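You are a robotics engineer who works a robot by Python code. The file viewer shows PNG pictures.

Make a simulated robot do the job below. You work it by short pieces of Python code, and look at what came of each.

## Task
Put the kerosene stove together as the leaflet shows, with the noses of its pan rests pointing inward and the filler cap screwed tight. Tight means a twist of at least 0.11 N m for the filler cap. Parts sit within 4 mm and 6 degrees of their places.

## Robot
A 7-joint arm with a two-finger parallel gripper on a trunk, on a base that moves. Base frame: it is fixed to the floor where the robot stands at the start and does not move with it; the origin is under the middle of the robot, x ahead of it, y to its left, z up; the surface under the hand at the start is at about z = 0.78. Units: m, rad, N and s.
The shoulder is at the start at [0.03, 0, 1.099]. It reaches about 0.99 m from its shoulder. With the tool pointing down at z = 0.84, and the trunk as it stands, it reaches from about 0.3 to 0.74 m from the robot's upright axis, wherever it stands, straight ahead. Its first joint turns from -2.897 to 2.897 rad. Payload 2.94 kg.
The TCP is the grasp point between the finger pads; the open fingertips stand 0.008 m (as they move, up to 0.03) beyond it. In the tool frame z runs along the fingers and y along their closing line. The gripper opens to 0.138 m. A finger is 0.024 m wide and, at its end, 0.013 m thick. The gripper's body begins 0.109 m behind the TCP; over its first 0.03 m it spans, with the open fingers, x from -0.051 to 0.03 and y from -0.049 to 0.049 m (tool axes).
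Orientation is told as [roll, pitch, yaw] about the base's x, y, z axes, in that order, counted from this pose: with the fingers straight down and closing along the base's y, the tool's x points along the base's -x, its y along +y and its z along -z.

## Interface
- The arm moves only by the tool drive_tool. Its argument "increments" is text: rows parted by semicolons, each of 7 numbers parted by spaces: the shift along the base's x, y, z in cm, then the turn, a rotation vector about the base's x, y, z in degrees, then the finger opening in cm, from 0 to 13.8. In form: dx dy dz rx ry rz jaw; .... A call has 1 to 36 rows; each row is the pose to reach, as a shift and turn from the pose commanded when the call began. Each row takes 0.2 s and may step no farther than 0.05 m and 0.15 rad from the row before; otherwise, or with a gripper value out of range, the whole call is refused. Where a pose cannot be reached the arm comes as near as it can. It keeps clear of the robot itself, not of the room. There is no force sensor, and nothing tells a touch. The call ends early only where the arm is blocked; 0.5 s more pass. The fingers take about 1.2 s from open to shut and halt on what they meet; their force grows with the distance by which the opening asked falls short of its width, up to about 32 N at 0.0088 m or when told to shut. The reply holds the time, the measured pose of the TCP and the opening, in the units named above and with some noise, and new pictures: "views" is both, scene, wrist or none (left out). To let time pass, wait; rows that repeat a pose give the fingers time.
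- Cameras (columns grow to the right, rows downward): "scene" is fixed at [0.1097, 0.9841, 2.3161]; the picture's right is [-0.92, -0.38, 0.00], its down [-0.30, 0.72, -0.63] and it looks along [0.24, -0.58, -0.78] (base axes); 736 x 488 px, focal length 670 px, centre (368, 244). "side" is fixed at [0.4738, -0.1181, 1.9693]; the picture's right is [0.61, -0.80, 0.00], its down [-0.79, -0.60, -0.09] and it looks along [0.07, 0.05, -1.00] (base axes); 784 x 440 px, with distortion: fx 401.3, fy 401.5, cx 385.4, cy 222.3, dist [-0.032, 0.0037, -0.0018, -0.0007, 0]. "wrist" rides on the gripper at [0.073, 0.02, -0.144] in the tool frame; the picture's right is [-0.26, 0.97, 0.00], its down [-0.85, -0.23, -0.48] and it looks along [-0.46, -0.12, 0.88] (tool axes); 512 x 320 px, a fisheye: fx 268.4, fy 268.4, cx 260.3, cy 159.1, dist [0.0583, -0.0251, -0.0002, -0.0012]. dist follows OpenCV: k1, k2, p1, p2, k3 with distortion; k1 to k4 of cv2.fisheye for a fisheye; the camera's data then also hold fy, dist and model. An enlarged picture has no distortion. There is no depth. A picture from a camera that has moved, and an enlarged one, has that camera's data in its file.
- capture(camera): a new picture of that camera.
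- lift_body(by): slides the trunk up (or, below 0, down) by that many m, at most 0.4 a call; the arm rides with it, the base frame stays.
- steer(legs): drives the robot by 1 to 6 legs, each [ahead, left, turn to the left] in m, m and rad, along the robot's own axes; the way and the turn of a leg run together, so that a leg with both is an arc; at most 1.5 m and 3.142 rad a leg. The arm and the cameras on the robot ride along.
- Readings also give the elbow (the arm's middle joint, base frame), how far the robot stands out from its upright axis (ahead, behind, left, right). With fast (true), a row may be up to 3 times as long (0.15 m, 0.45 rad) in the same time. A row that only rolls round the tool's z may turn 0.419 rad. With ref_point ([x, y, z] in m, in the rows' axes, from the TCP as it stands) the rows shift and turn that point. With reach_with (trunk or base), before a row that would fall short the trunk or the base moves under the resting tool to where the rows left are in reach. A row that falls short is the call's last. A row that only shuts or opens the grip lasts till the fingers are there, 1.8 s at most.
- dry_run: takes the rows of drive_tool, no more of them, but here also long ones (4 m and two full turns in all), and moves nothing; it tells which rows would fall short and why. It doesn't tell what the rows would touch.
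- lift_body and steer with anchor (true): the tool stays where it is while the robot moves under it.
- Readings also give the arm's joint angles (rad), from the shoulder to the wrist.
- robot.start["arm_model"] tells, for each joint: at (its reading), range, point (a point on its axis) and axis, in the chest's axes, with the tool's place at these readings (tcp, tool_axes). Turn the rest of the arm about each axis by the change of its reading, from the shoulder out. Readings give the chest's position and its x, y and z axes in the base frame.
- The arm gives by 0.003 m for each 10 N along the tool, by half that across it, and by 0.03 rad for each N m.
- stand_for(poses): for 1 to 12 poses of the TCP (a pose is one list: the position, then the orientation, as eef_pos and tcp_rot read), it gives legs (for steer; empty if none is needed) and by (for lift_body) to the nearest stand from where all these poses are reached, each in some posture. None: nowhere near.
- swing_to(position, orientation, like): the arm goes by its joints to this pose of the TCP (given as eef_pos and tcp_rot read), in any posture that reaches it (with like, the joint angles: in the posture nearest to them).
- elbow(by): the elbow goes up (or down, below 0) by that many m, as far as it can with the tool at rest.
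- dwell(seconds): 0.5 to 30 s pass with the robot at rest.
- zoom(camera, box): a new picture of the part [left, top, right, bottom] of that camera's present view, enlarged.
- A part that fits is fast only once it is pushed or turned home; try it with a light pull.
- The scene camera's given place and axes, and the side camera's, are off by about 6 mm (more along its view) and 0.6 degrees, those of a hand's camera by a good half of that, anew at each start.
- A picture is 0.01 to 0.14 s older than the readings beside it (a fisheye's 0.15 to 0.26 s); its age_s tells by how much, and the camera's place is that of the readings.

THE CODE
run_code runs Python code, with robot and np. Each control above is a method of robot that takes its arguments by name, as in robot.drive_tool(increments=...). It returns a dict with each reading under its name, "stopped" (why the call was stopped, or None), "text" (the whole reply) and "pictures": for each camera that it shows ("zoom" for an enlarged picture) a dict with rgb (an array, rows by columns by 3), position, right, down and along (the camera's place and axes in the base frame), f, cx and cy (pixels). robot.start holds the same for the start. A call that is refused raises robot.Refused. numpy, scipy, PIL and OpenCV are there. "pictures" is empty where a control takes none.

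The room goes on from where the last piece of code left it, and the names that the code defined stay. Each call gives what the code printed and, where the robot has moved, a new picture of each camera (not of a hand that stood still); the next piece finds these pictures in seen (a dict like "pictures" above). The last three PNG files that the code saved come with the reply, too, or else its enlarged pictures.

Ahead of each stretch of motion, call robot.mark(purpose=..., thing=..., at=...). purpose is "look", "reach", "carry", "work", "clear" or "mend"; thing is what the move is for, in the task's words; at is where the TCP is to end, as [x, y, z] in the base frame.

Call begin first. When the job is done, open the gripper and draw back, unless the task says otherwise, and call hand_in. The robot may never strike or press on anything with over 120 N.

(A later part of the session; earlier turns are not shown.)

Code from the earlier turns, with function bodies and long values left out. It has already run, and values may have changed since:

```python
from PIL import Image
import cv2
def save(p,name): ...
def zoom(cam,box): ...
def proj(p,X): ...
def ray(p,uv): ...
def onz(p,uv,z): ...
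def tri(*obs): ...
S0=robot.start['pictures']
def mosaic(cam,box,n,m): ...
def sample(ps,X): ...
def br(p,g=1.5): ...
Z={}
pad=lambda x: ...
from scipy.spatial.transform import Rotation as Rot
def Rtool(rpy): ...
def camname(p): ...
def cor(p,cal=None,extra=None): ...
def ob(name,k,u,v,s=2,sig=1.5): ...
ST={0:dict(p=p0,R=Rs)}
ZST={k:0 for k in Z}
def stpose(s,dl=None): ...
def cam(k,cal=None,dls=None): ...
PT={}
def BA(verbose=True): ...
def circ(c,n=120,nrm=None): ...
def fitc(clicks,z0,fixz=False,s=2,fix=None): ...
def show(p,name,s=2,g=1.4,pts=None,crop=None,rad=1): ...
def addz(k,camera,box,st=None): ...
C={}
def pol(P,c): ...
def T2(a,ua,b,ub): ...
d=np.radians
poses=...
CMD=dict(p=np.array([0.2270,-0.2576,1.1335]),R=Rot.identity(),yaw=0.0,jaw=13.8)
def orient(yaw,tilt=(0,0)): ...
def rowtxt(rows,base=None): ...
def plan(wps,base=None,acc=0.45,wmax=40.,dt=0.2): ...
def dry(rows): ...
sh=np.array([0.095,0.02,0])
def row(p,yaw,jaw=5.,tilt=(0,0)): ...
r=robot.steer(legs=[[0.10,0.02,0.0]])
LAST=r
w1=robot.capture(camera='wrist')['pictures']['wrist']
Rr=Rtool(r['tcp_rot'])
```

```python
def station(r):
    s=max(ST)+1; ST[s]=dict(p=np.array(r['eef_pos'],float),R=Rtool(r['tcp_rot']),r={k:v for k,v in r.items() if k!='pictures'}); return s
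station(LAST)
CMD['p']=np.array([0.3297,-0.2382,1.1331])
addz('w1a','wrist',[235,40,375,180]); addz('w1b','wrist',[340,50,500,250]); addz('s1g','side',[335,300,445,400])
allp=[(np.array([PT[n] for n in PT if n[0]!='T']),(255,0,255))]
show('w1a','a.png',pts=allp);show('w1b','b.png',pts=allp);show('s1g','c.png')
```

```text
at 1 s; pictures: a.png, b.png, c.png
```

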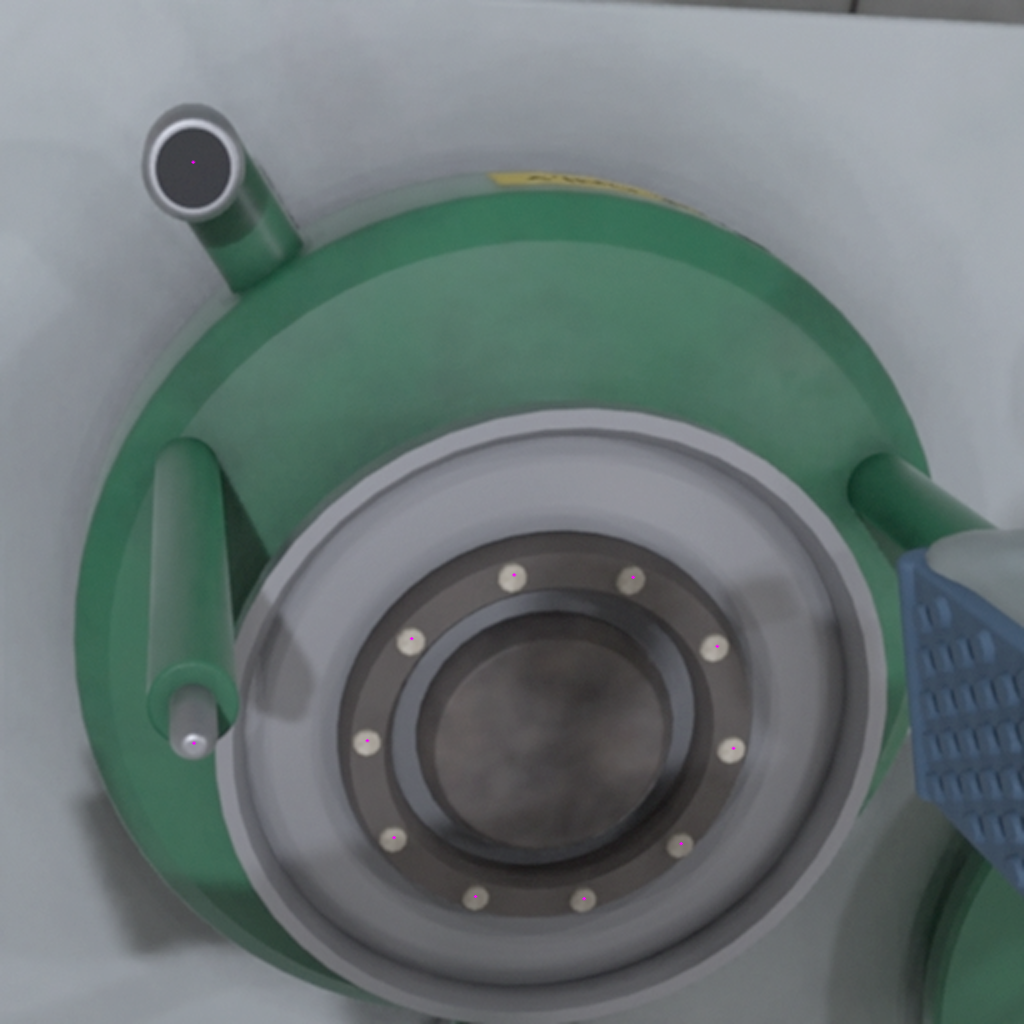

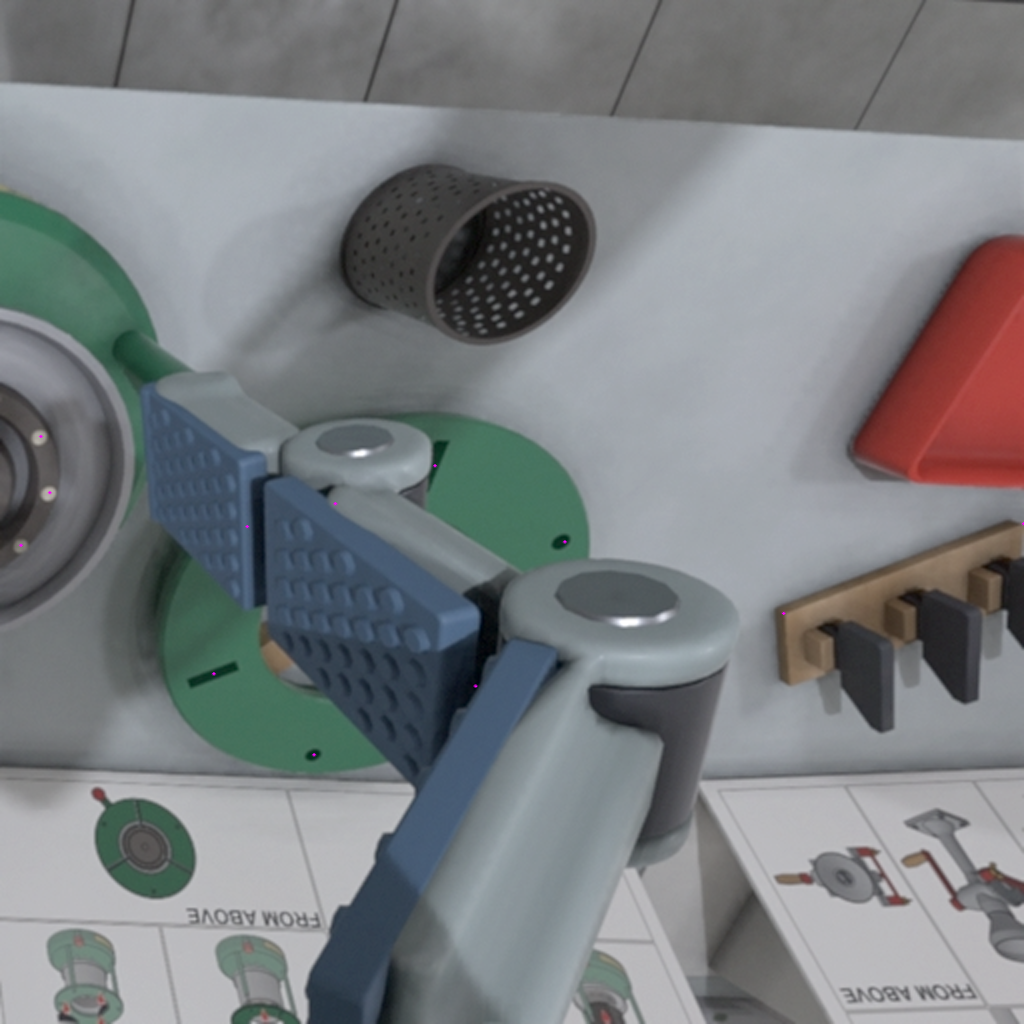

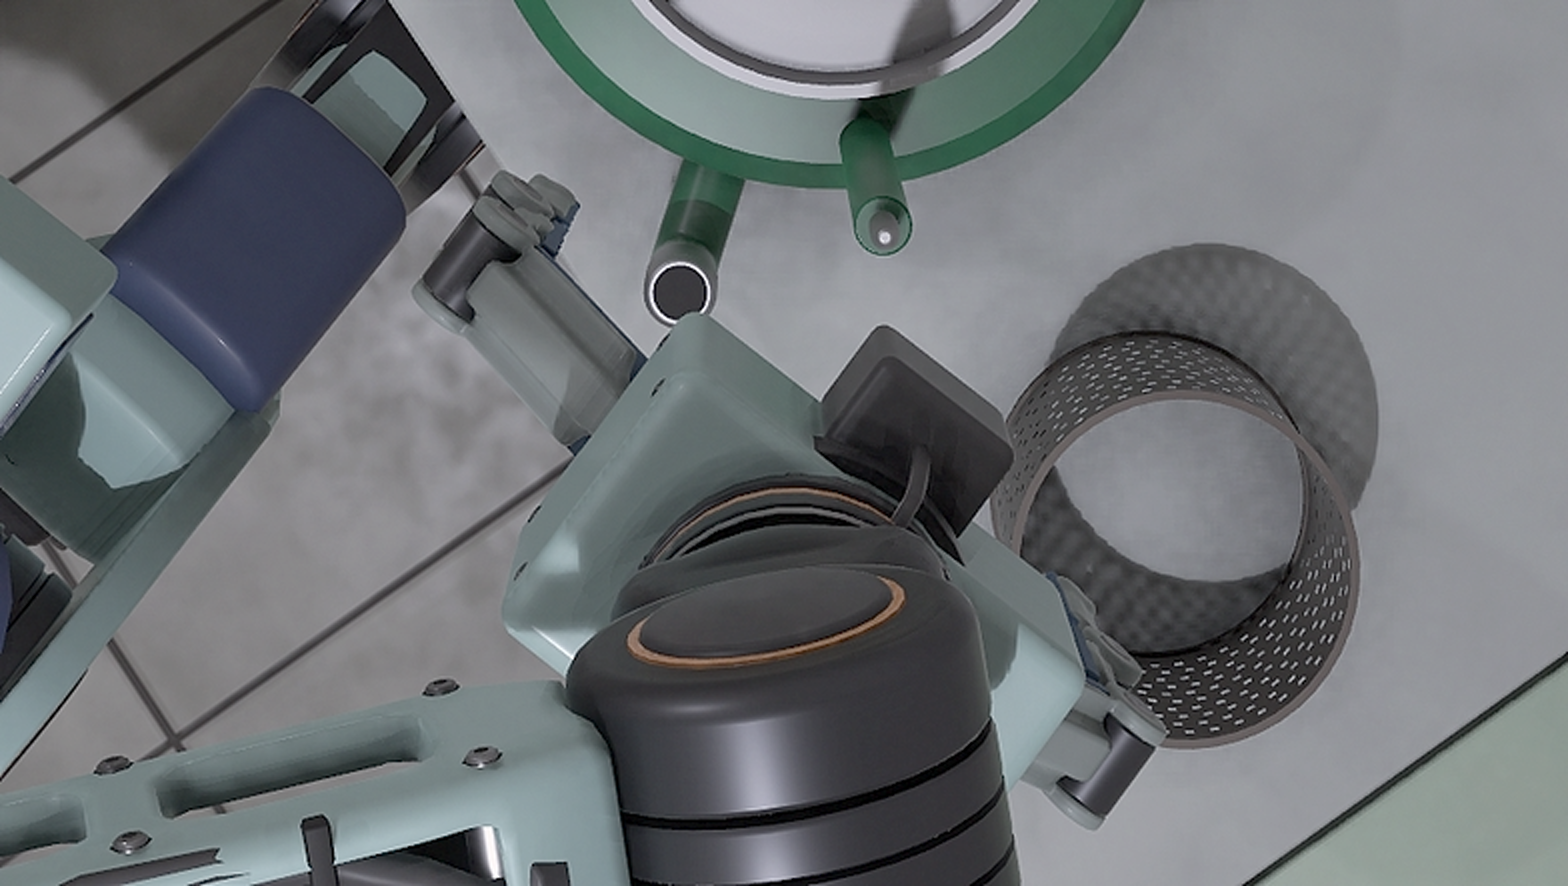

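```python
def near(k,uv,names):
    q=proj(cam(k),np.array([PT[n] for n in names]))*2; return names[int(np.argmin(np.linalg.norm(q-np.array(uv),axis=1)))]
WN=['w%d'%i for i in range(10)]
for uv in [(512,578),(631,581),(714,648),(731,750),(680,846),(583,900),(475,898),(392,840),(366,743),(410,641)]: ob(near('w1a',uv,WN),'w1a',*uv,sig=1.2)
ob('neck','w1a',193,168);ob('pinB','w1a',194,746,sig=2);ob('hA','w1b',313,755);ob('s1','w1b',213,674);ob('hC','w1b',562,542);ob('b1','w1b',782,612,sig=2)
ob('Tpm','s1g',580,205,sig=3);ob('Tmm','s1g',1057,574,sig=3);ob('Tpp','w1a',902,556,sig=3);ob('Tpm','w1a',918,792,sig=4)
sd=BA()
def run(rows,views='none'):
    global LAST
    n=len(rows); chunks=[rows] if n<=36 else [list(rows[i] for i in idx) for idx in np.array_split(np.arange(n),int(np.ceil(n/36)))]
    for ch in chunks:
        r=robot.drive_tool(increments=rowtxt(ch),views=views); LAST=r
        p,yaw,jaw,tilt=ch[-1]; CMD.update(p=np.array(p,float),yaw=float(yaw),jaw=jaw,tilt=tuple(tilt),R=orient(yaw,tilt))
        if r['stopped']: print('STOPPED',r['stopped'],r['text']); break
    s=station(r); ST[s]['cmd']=dict(CMD)
    e=(Rot.from_euler('xyz',r['tcp_rot'])*CMD['R'].inv()).as_rotvec()
    print('st',s,'t',r['t'],'pos',r['eef_pos'],'err mm',np.round((np.array(r['eef_pos'])-CMD['p'])*1000,1),'rot err',np.round(e,4),'w',r['gripper_width'],'\n  q',r['joint angles'],'elbow',r['elbow'],'chest',r['chest position'])
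    return r
def go(*wps,**k):
    rows=plan(list(wps),**k); return run(rows)
def W(p=None,**k):
    if p is not None: k['p']=np.array(p,float)
    return k
cp=(PT['cap'][:2]+C['cap'][:2])/2; print(cp,PT['cap'])
rows=plan([W([cp[0],cp[1],1.08],yaw=50,jaw=5.0,r=0.13),W([cp[0],cp[1],0.86],yaw=60)])
print(len(rows)); dry(rows)
run(rows)
addz('w2a','wrist',[190,110,350,270]);addz('c2','scene',[400,110,480,190])
allp=[(np.array([PT[n] for n in PT if n[0]!='T']),(255,0,255))]
show('w2a','a.png',pts=allp);show('c2','b.png',pts=allp)
```

```text
cost 29.355633686151364 269 126
scene [ 0.0058  0.0009 -0.0018 -0.0041 -0.0021  0.0027] [0.0019 0.002  0.0023 0.0035 0.0033 0.0058]
side [-0.0028  0.0005 -0.0014 -0.0025 -0.0007  0.0013] [0.0024 0.0024 0.0022 0.0022 0.0022 0.0026]
wrist [ 0.0055  0.0001  0.0009 -0.0005 -0.0036 -0.002 ] [0.0024 0.0021 0.0021 0.0005 0.0005 0.0008]
bad []
[ 0.4925 -0.5173] [ 0.4927 -0.5184  0.7993]
14
every row is in reach
st 2 t 4.5 pos [0.4938, -0.5165, 0.8573] err mm [ 1.3  0.8 -2.7] rot err [-0.0046 -0.002  -0.0042] w 0.0495 
  q [0.742, 1.047, -0.483, 1.07, 0.463, 1.119, -2.255] elbow [0.363, -0.2139, 1.2547] chest [0.1032, 0.0198, 1.0998]
at 5 s; pictures: scene, wrist, side, a.png, b.png
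```

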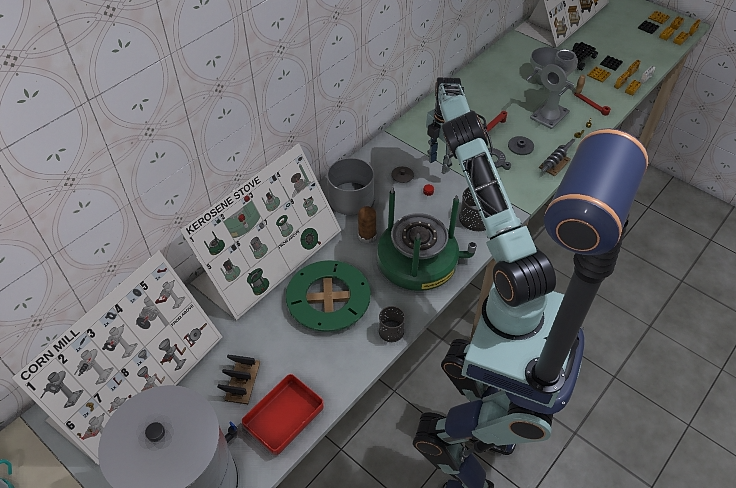

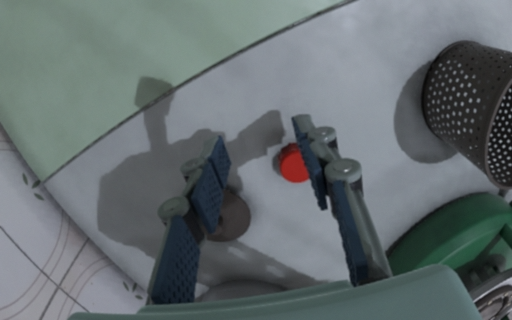

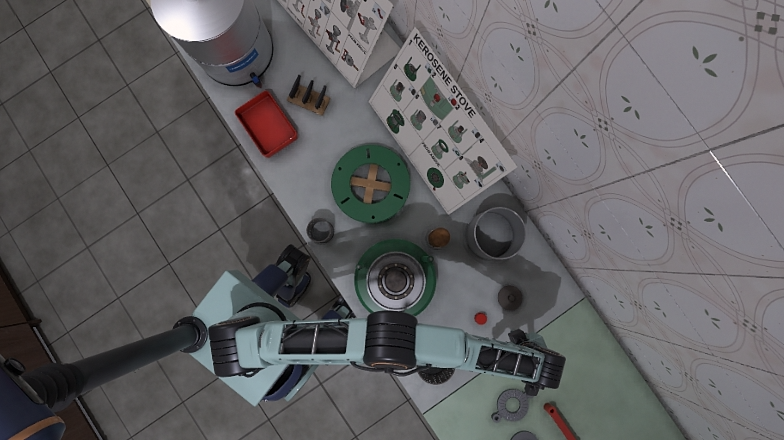

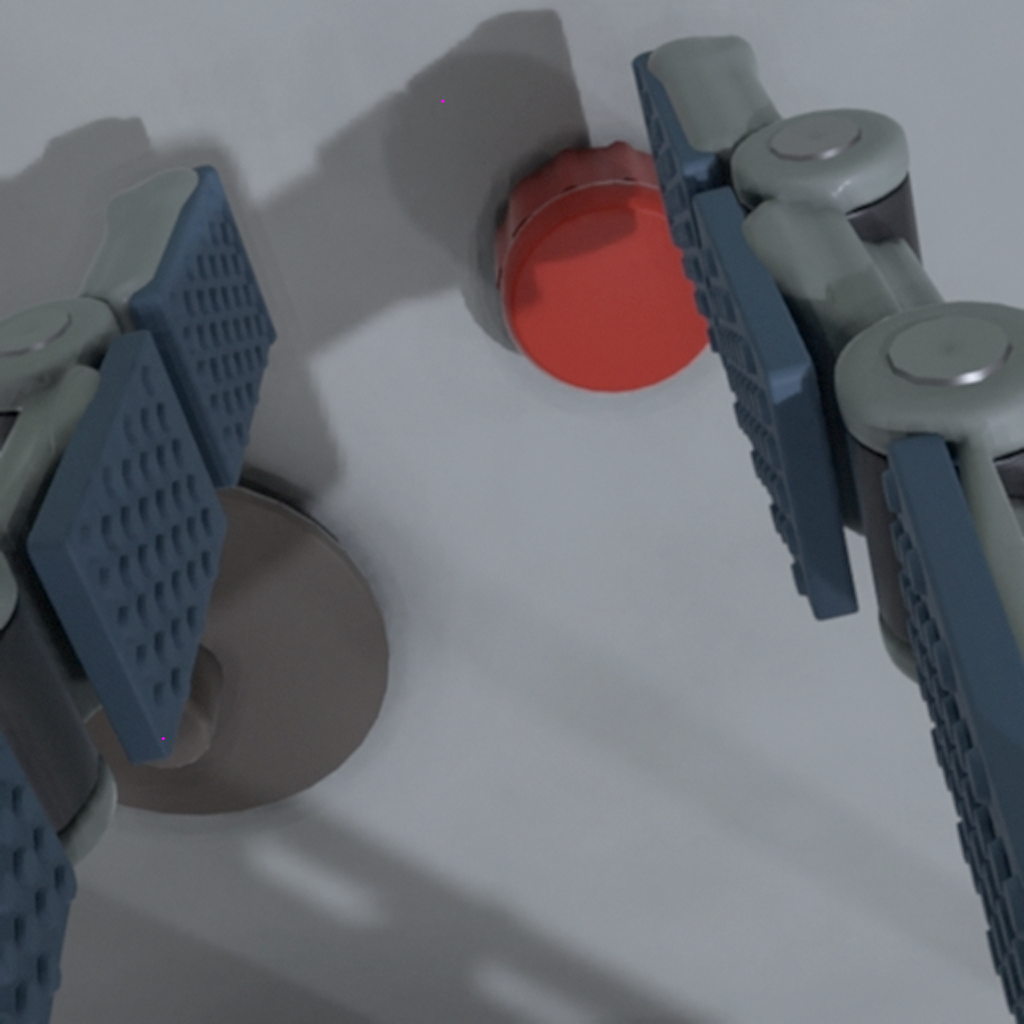

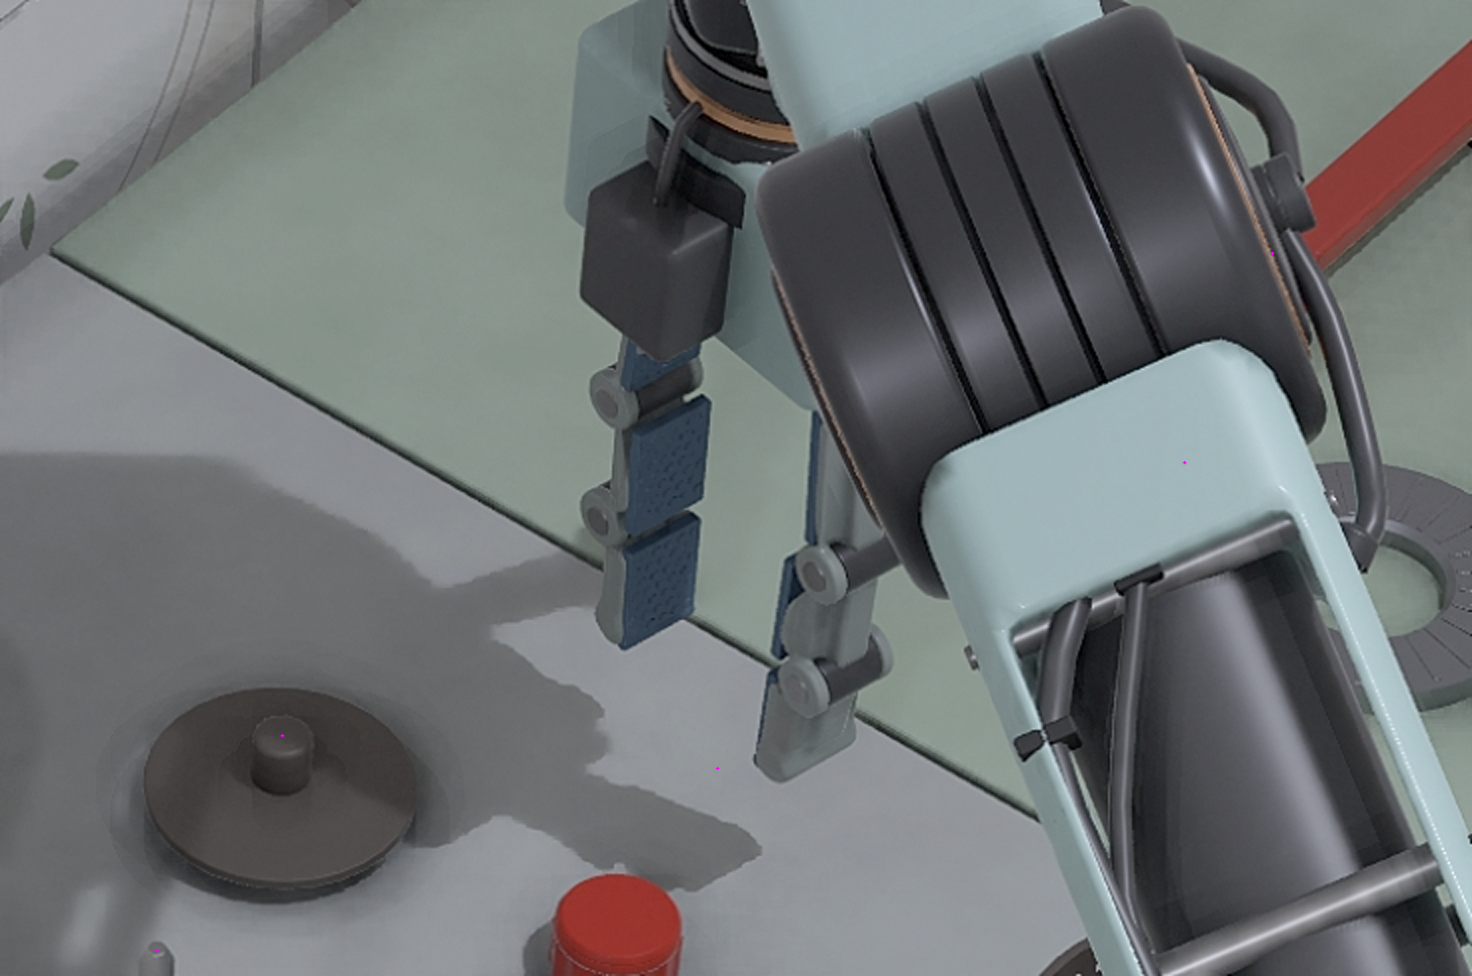

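```python
addz('s2','side',[450,275,540,345])
show('s2','a.png',pts=allp)
P,R=stpose(2)
for nm,a,b in [('m,-x',(276,338),(622,648)),('m,+x',(213,167),(694,614)),]:
    X=T2('w2a',a,'c2',b); print(nm,R.T@(X-P))
X=T2('w2a',(612,290),'c2',(618,916))
for k in ['scene','side']:
    a=cv2.GaussianBlur(np.asarray(seen[k]['rgb']).astype(float),(3,3),0);b=cv2.GaussianBlur(np.asarray(S0[k]['rgb']).astype(float),(3,3),0)
    Image.fromarray(cv2.resize(np.clip(128+(a-b)*2,0,255).astype(np.uint8),None,fx=2,fy=2)).save({'scene':'b.png','side':'c.png'}[k])
```

```text
[ 0.5214 -0.5195  0.8305] [0.0008 0.0008]
m,-x [-0.0114 -0.0252  0.0269]
[ 0.509  -0.5397  0.8299] [0.0001 0.0001]
m,+x [ 0.0123 -0.0248  0.0275]
[ 0.5022 -0.4734  0.7822] [0.0011 0.0011]
at 5 s; pictures: a.png, b.png, c.png
```

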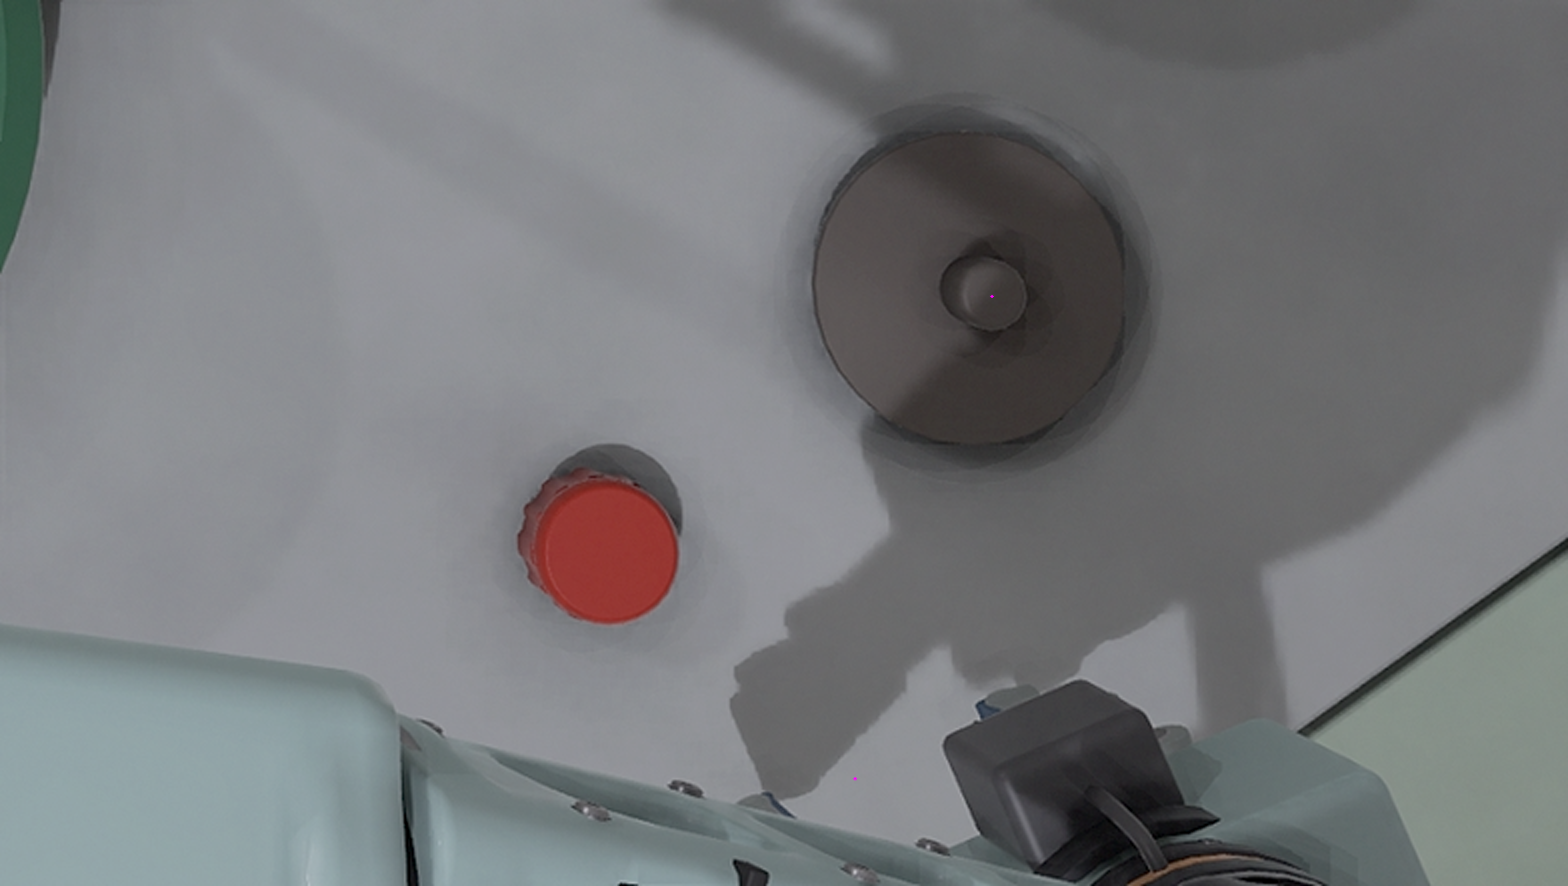

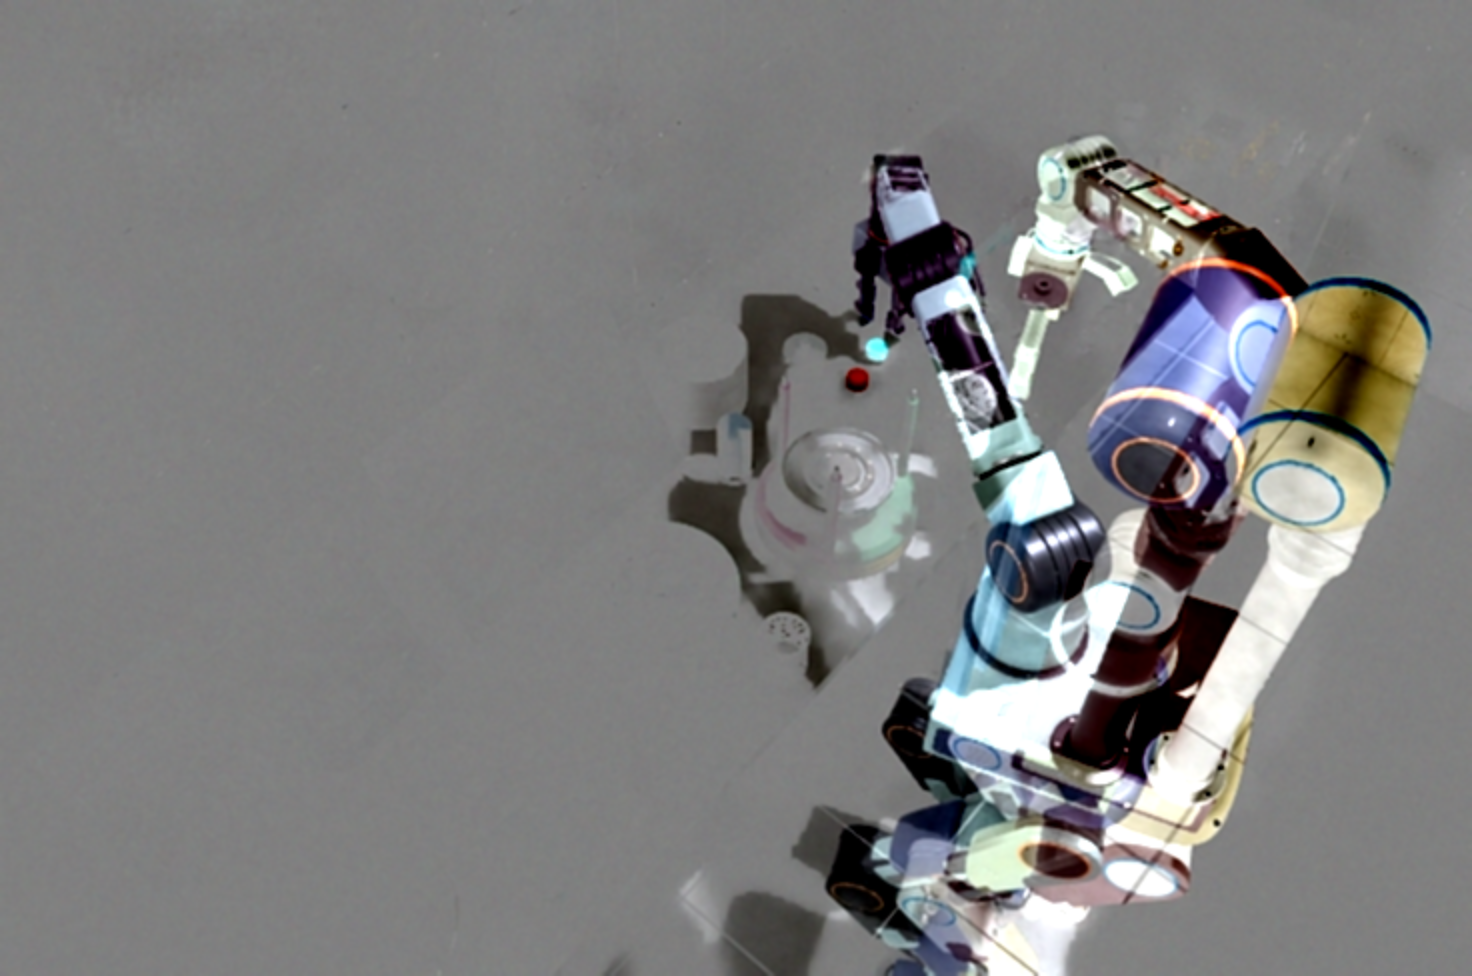

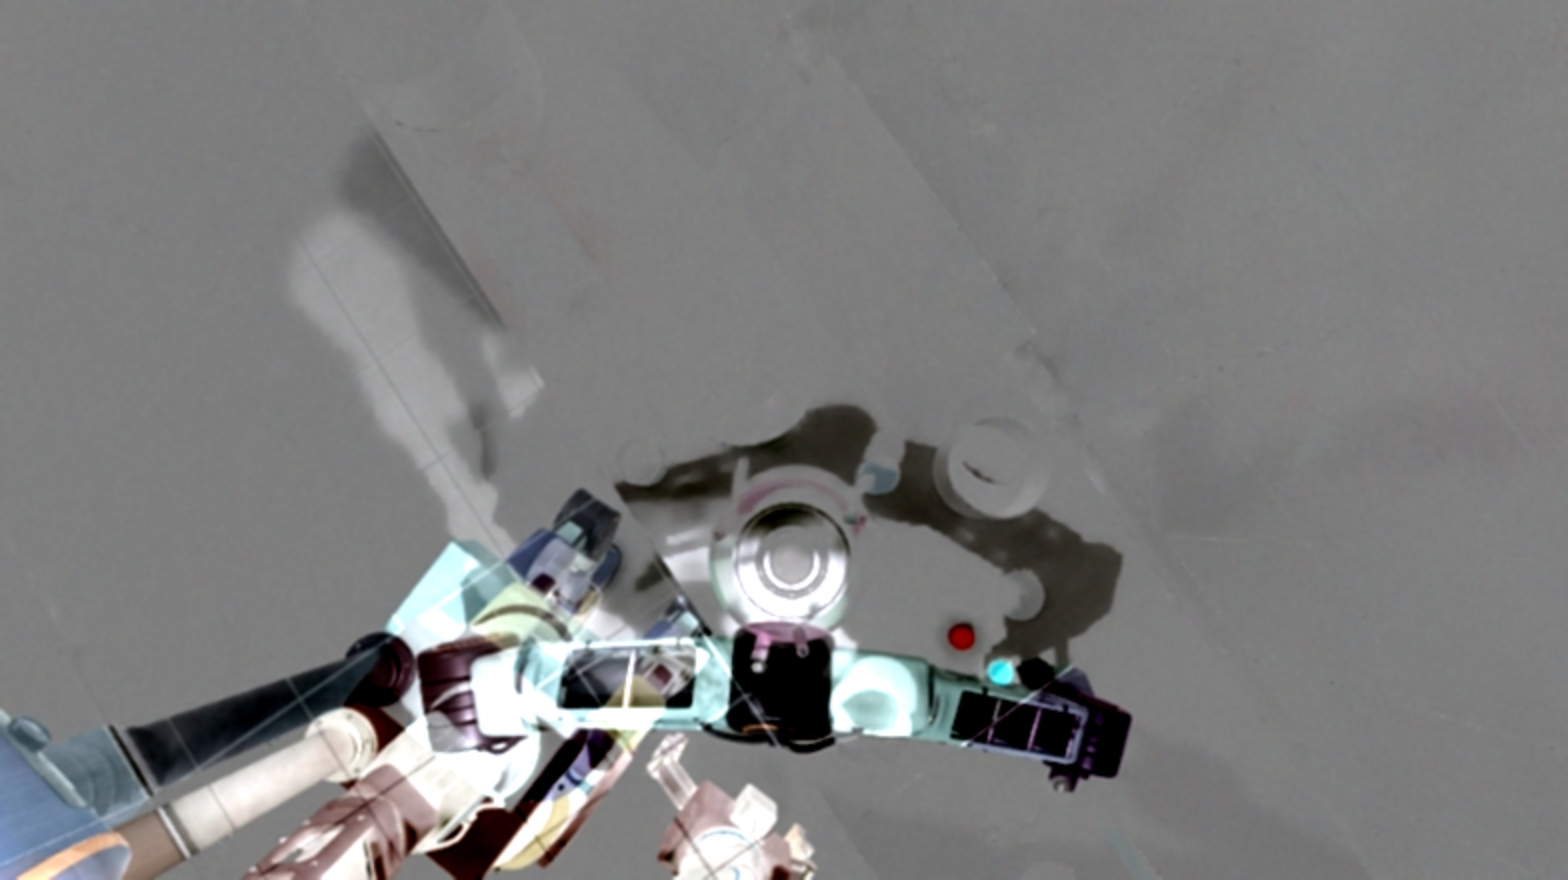

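```python
addz('w2b','wrist',[190,110,350,270]);addz('c2b','scene',[400,140,470,205]);addz('s2b','side',[450,275,540,345])
def redtop(k):
    a=np.asarray(Z[k]['rgb']).astype(int); m=(a[...,0]>1.7*a[...,1])&(a[...,0]>60); yy,xx=np.nonzero(m); return xx.mean(),yy.mean(),m.sum()
print([redtop(k) for k in ['w2a','w2b','s2','s2b']])
X=onz(cam('s2'),np.array((608,553))/2,0.800); print(X)
c=[X[0],X[1],0.8,0.0166]
show('w2b','a.png',pts=[(circ(c),(255,255,0))]);show('c2b','b.png',pts=[(circ(c),(255,255,0))]);show('s2b','c.png',pts=[(circ(c),(255,255,0))])
```

```text
[(np.float64(302.3248656570591), np.float64(144.4568881289692), np.int64(8188)), (np.float64(321.19595517901064), np.float64(171.49904345449576), np.int64(7318)), (np.float64(300.06040268456377), np.float64(274.28769574944073), np.int64(4470)), (np.float64(300.0107095046854), np.float64(274.24520303435963), np.int64(4482))]
[ 0.4994 -0.4432  0.8   ]
at 5 s; pictures: a.png, b.png, c.png
```

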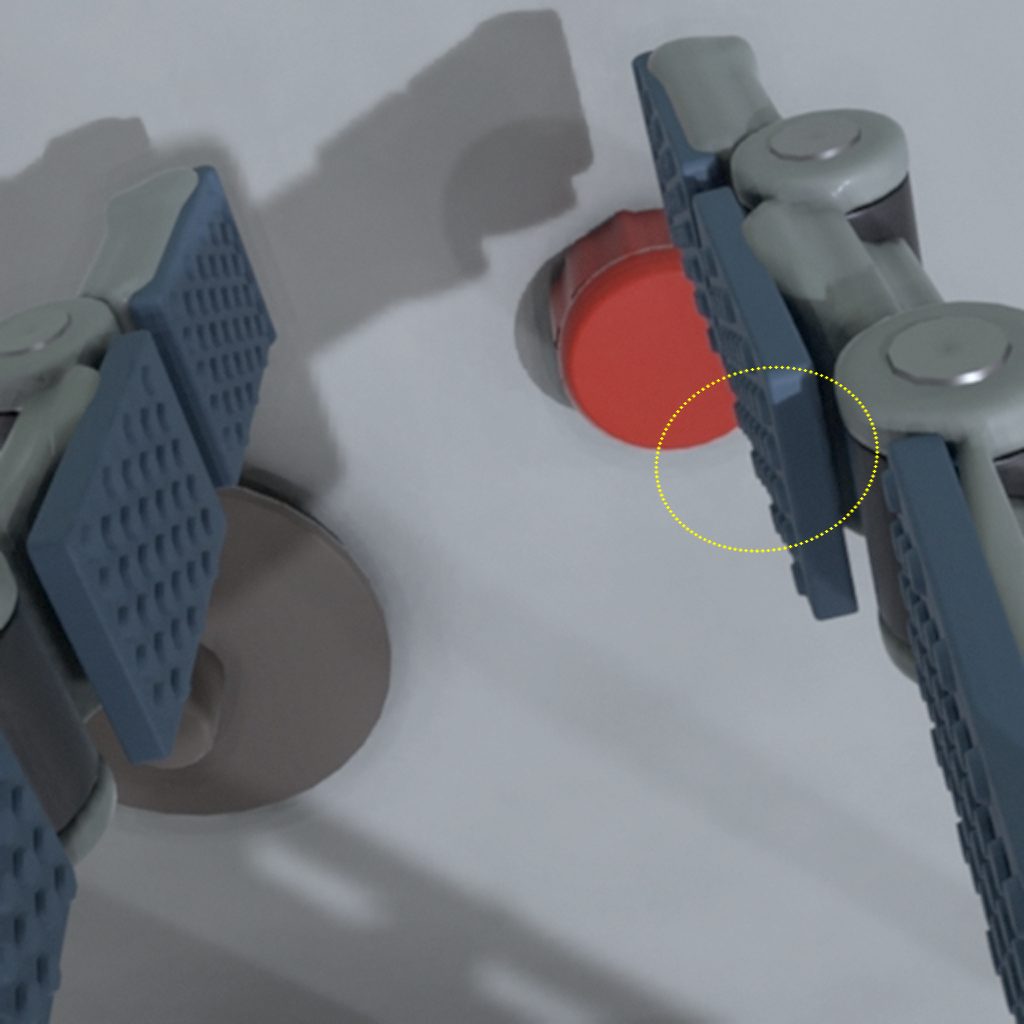

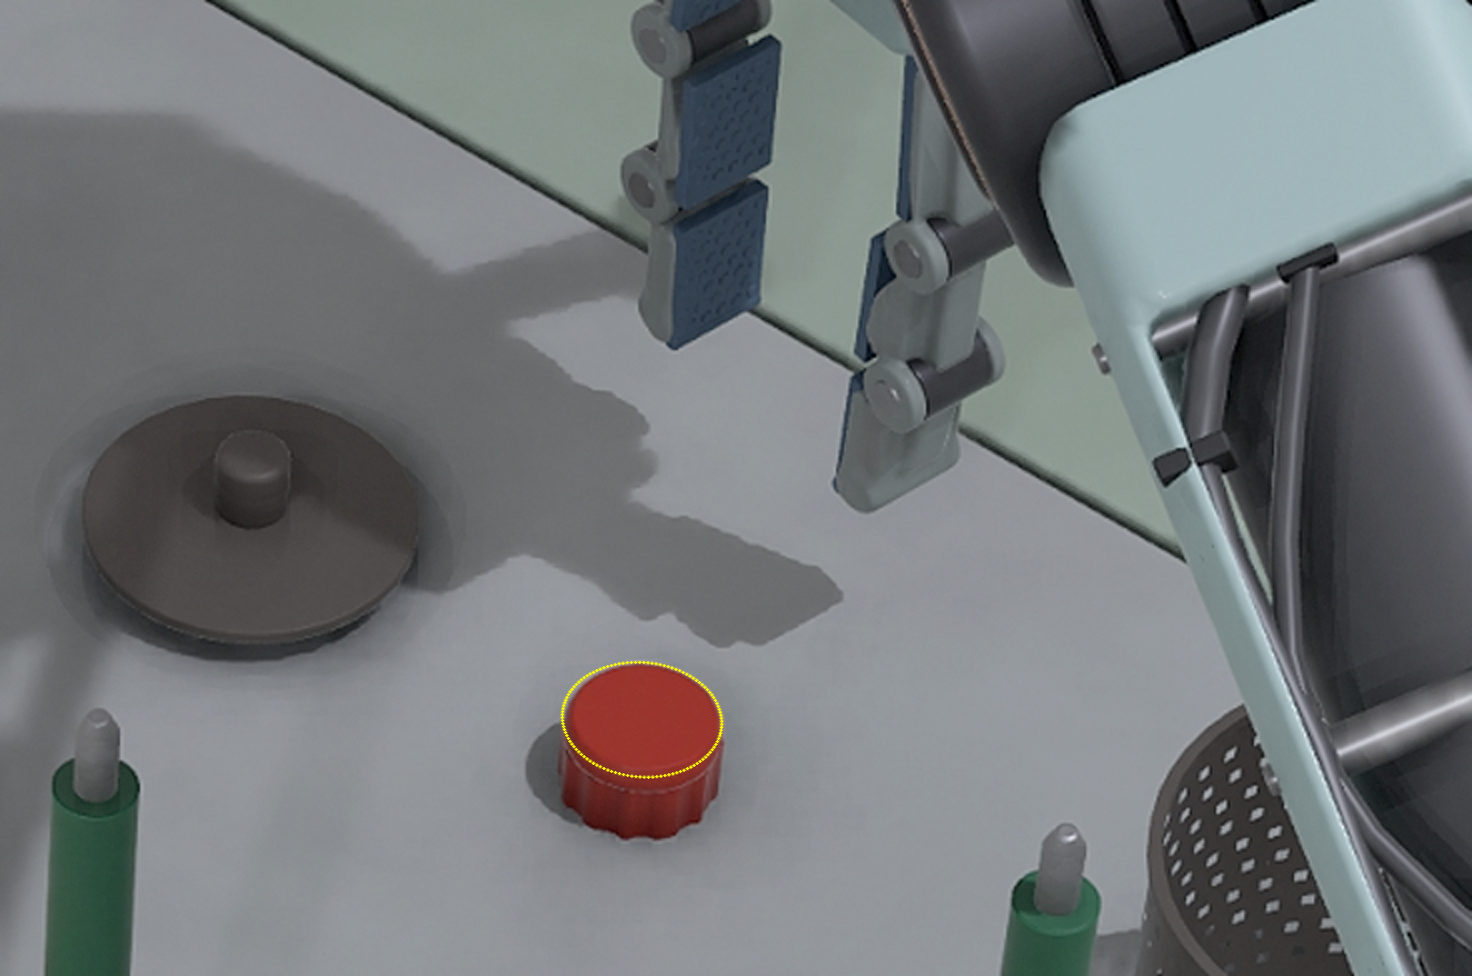

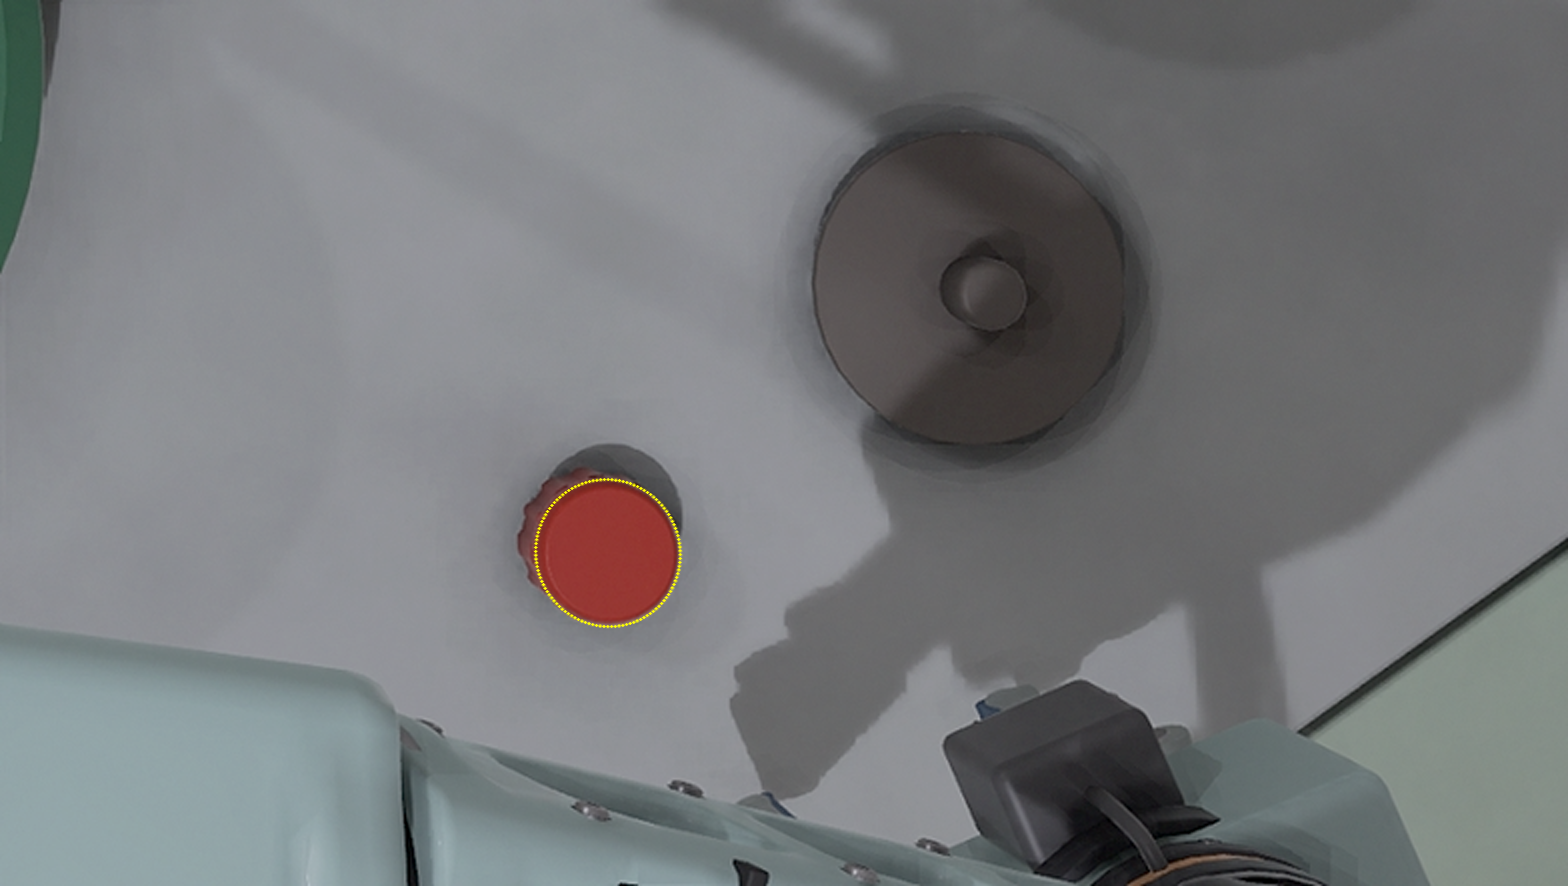

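```python
robot.mark(purpose='reach',thing='filler cap',at=[0.499,-0.443,0.811])
go(W([0.4988,-0.4436,0.862],yaw=66,r=0.02),W([0.4988,-0.4436,0.842],yaw=70))
addz('w3','wrist',[200,90,330,220]);addz('c3','scene',[400,140,470,205]);addz('s3','side',[450,275,540,345])
pts=[(circ(c),(255,255,0))]
show('w3','a.png',pts=pts);show('c3','b.png',pts=pts);show('s3','c.png',pts=pts)
```

```text
st 3 t 6.1 pos [0.5003, -0.4411, 0.8414] err mm [ 1.5  2.5 -0.6] rot err [0.0013 0.0006 0.0033] w 0.0495 
  q [0.625, 0.916, -0.45, 1.384, 0.443, 0.942, -2.407] elbow [0.3725, -0.1702, 1.2949] chest [0.1027, 0.02, 1.0979]
at 6 s; pictures: scene, wrist, side, a.png, b.png, c.png
```

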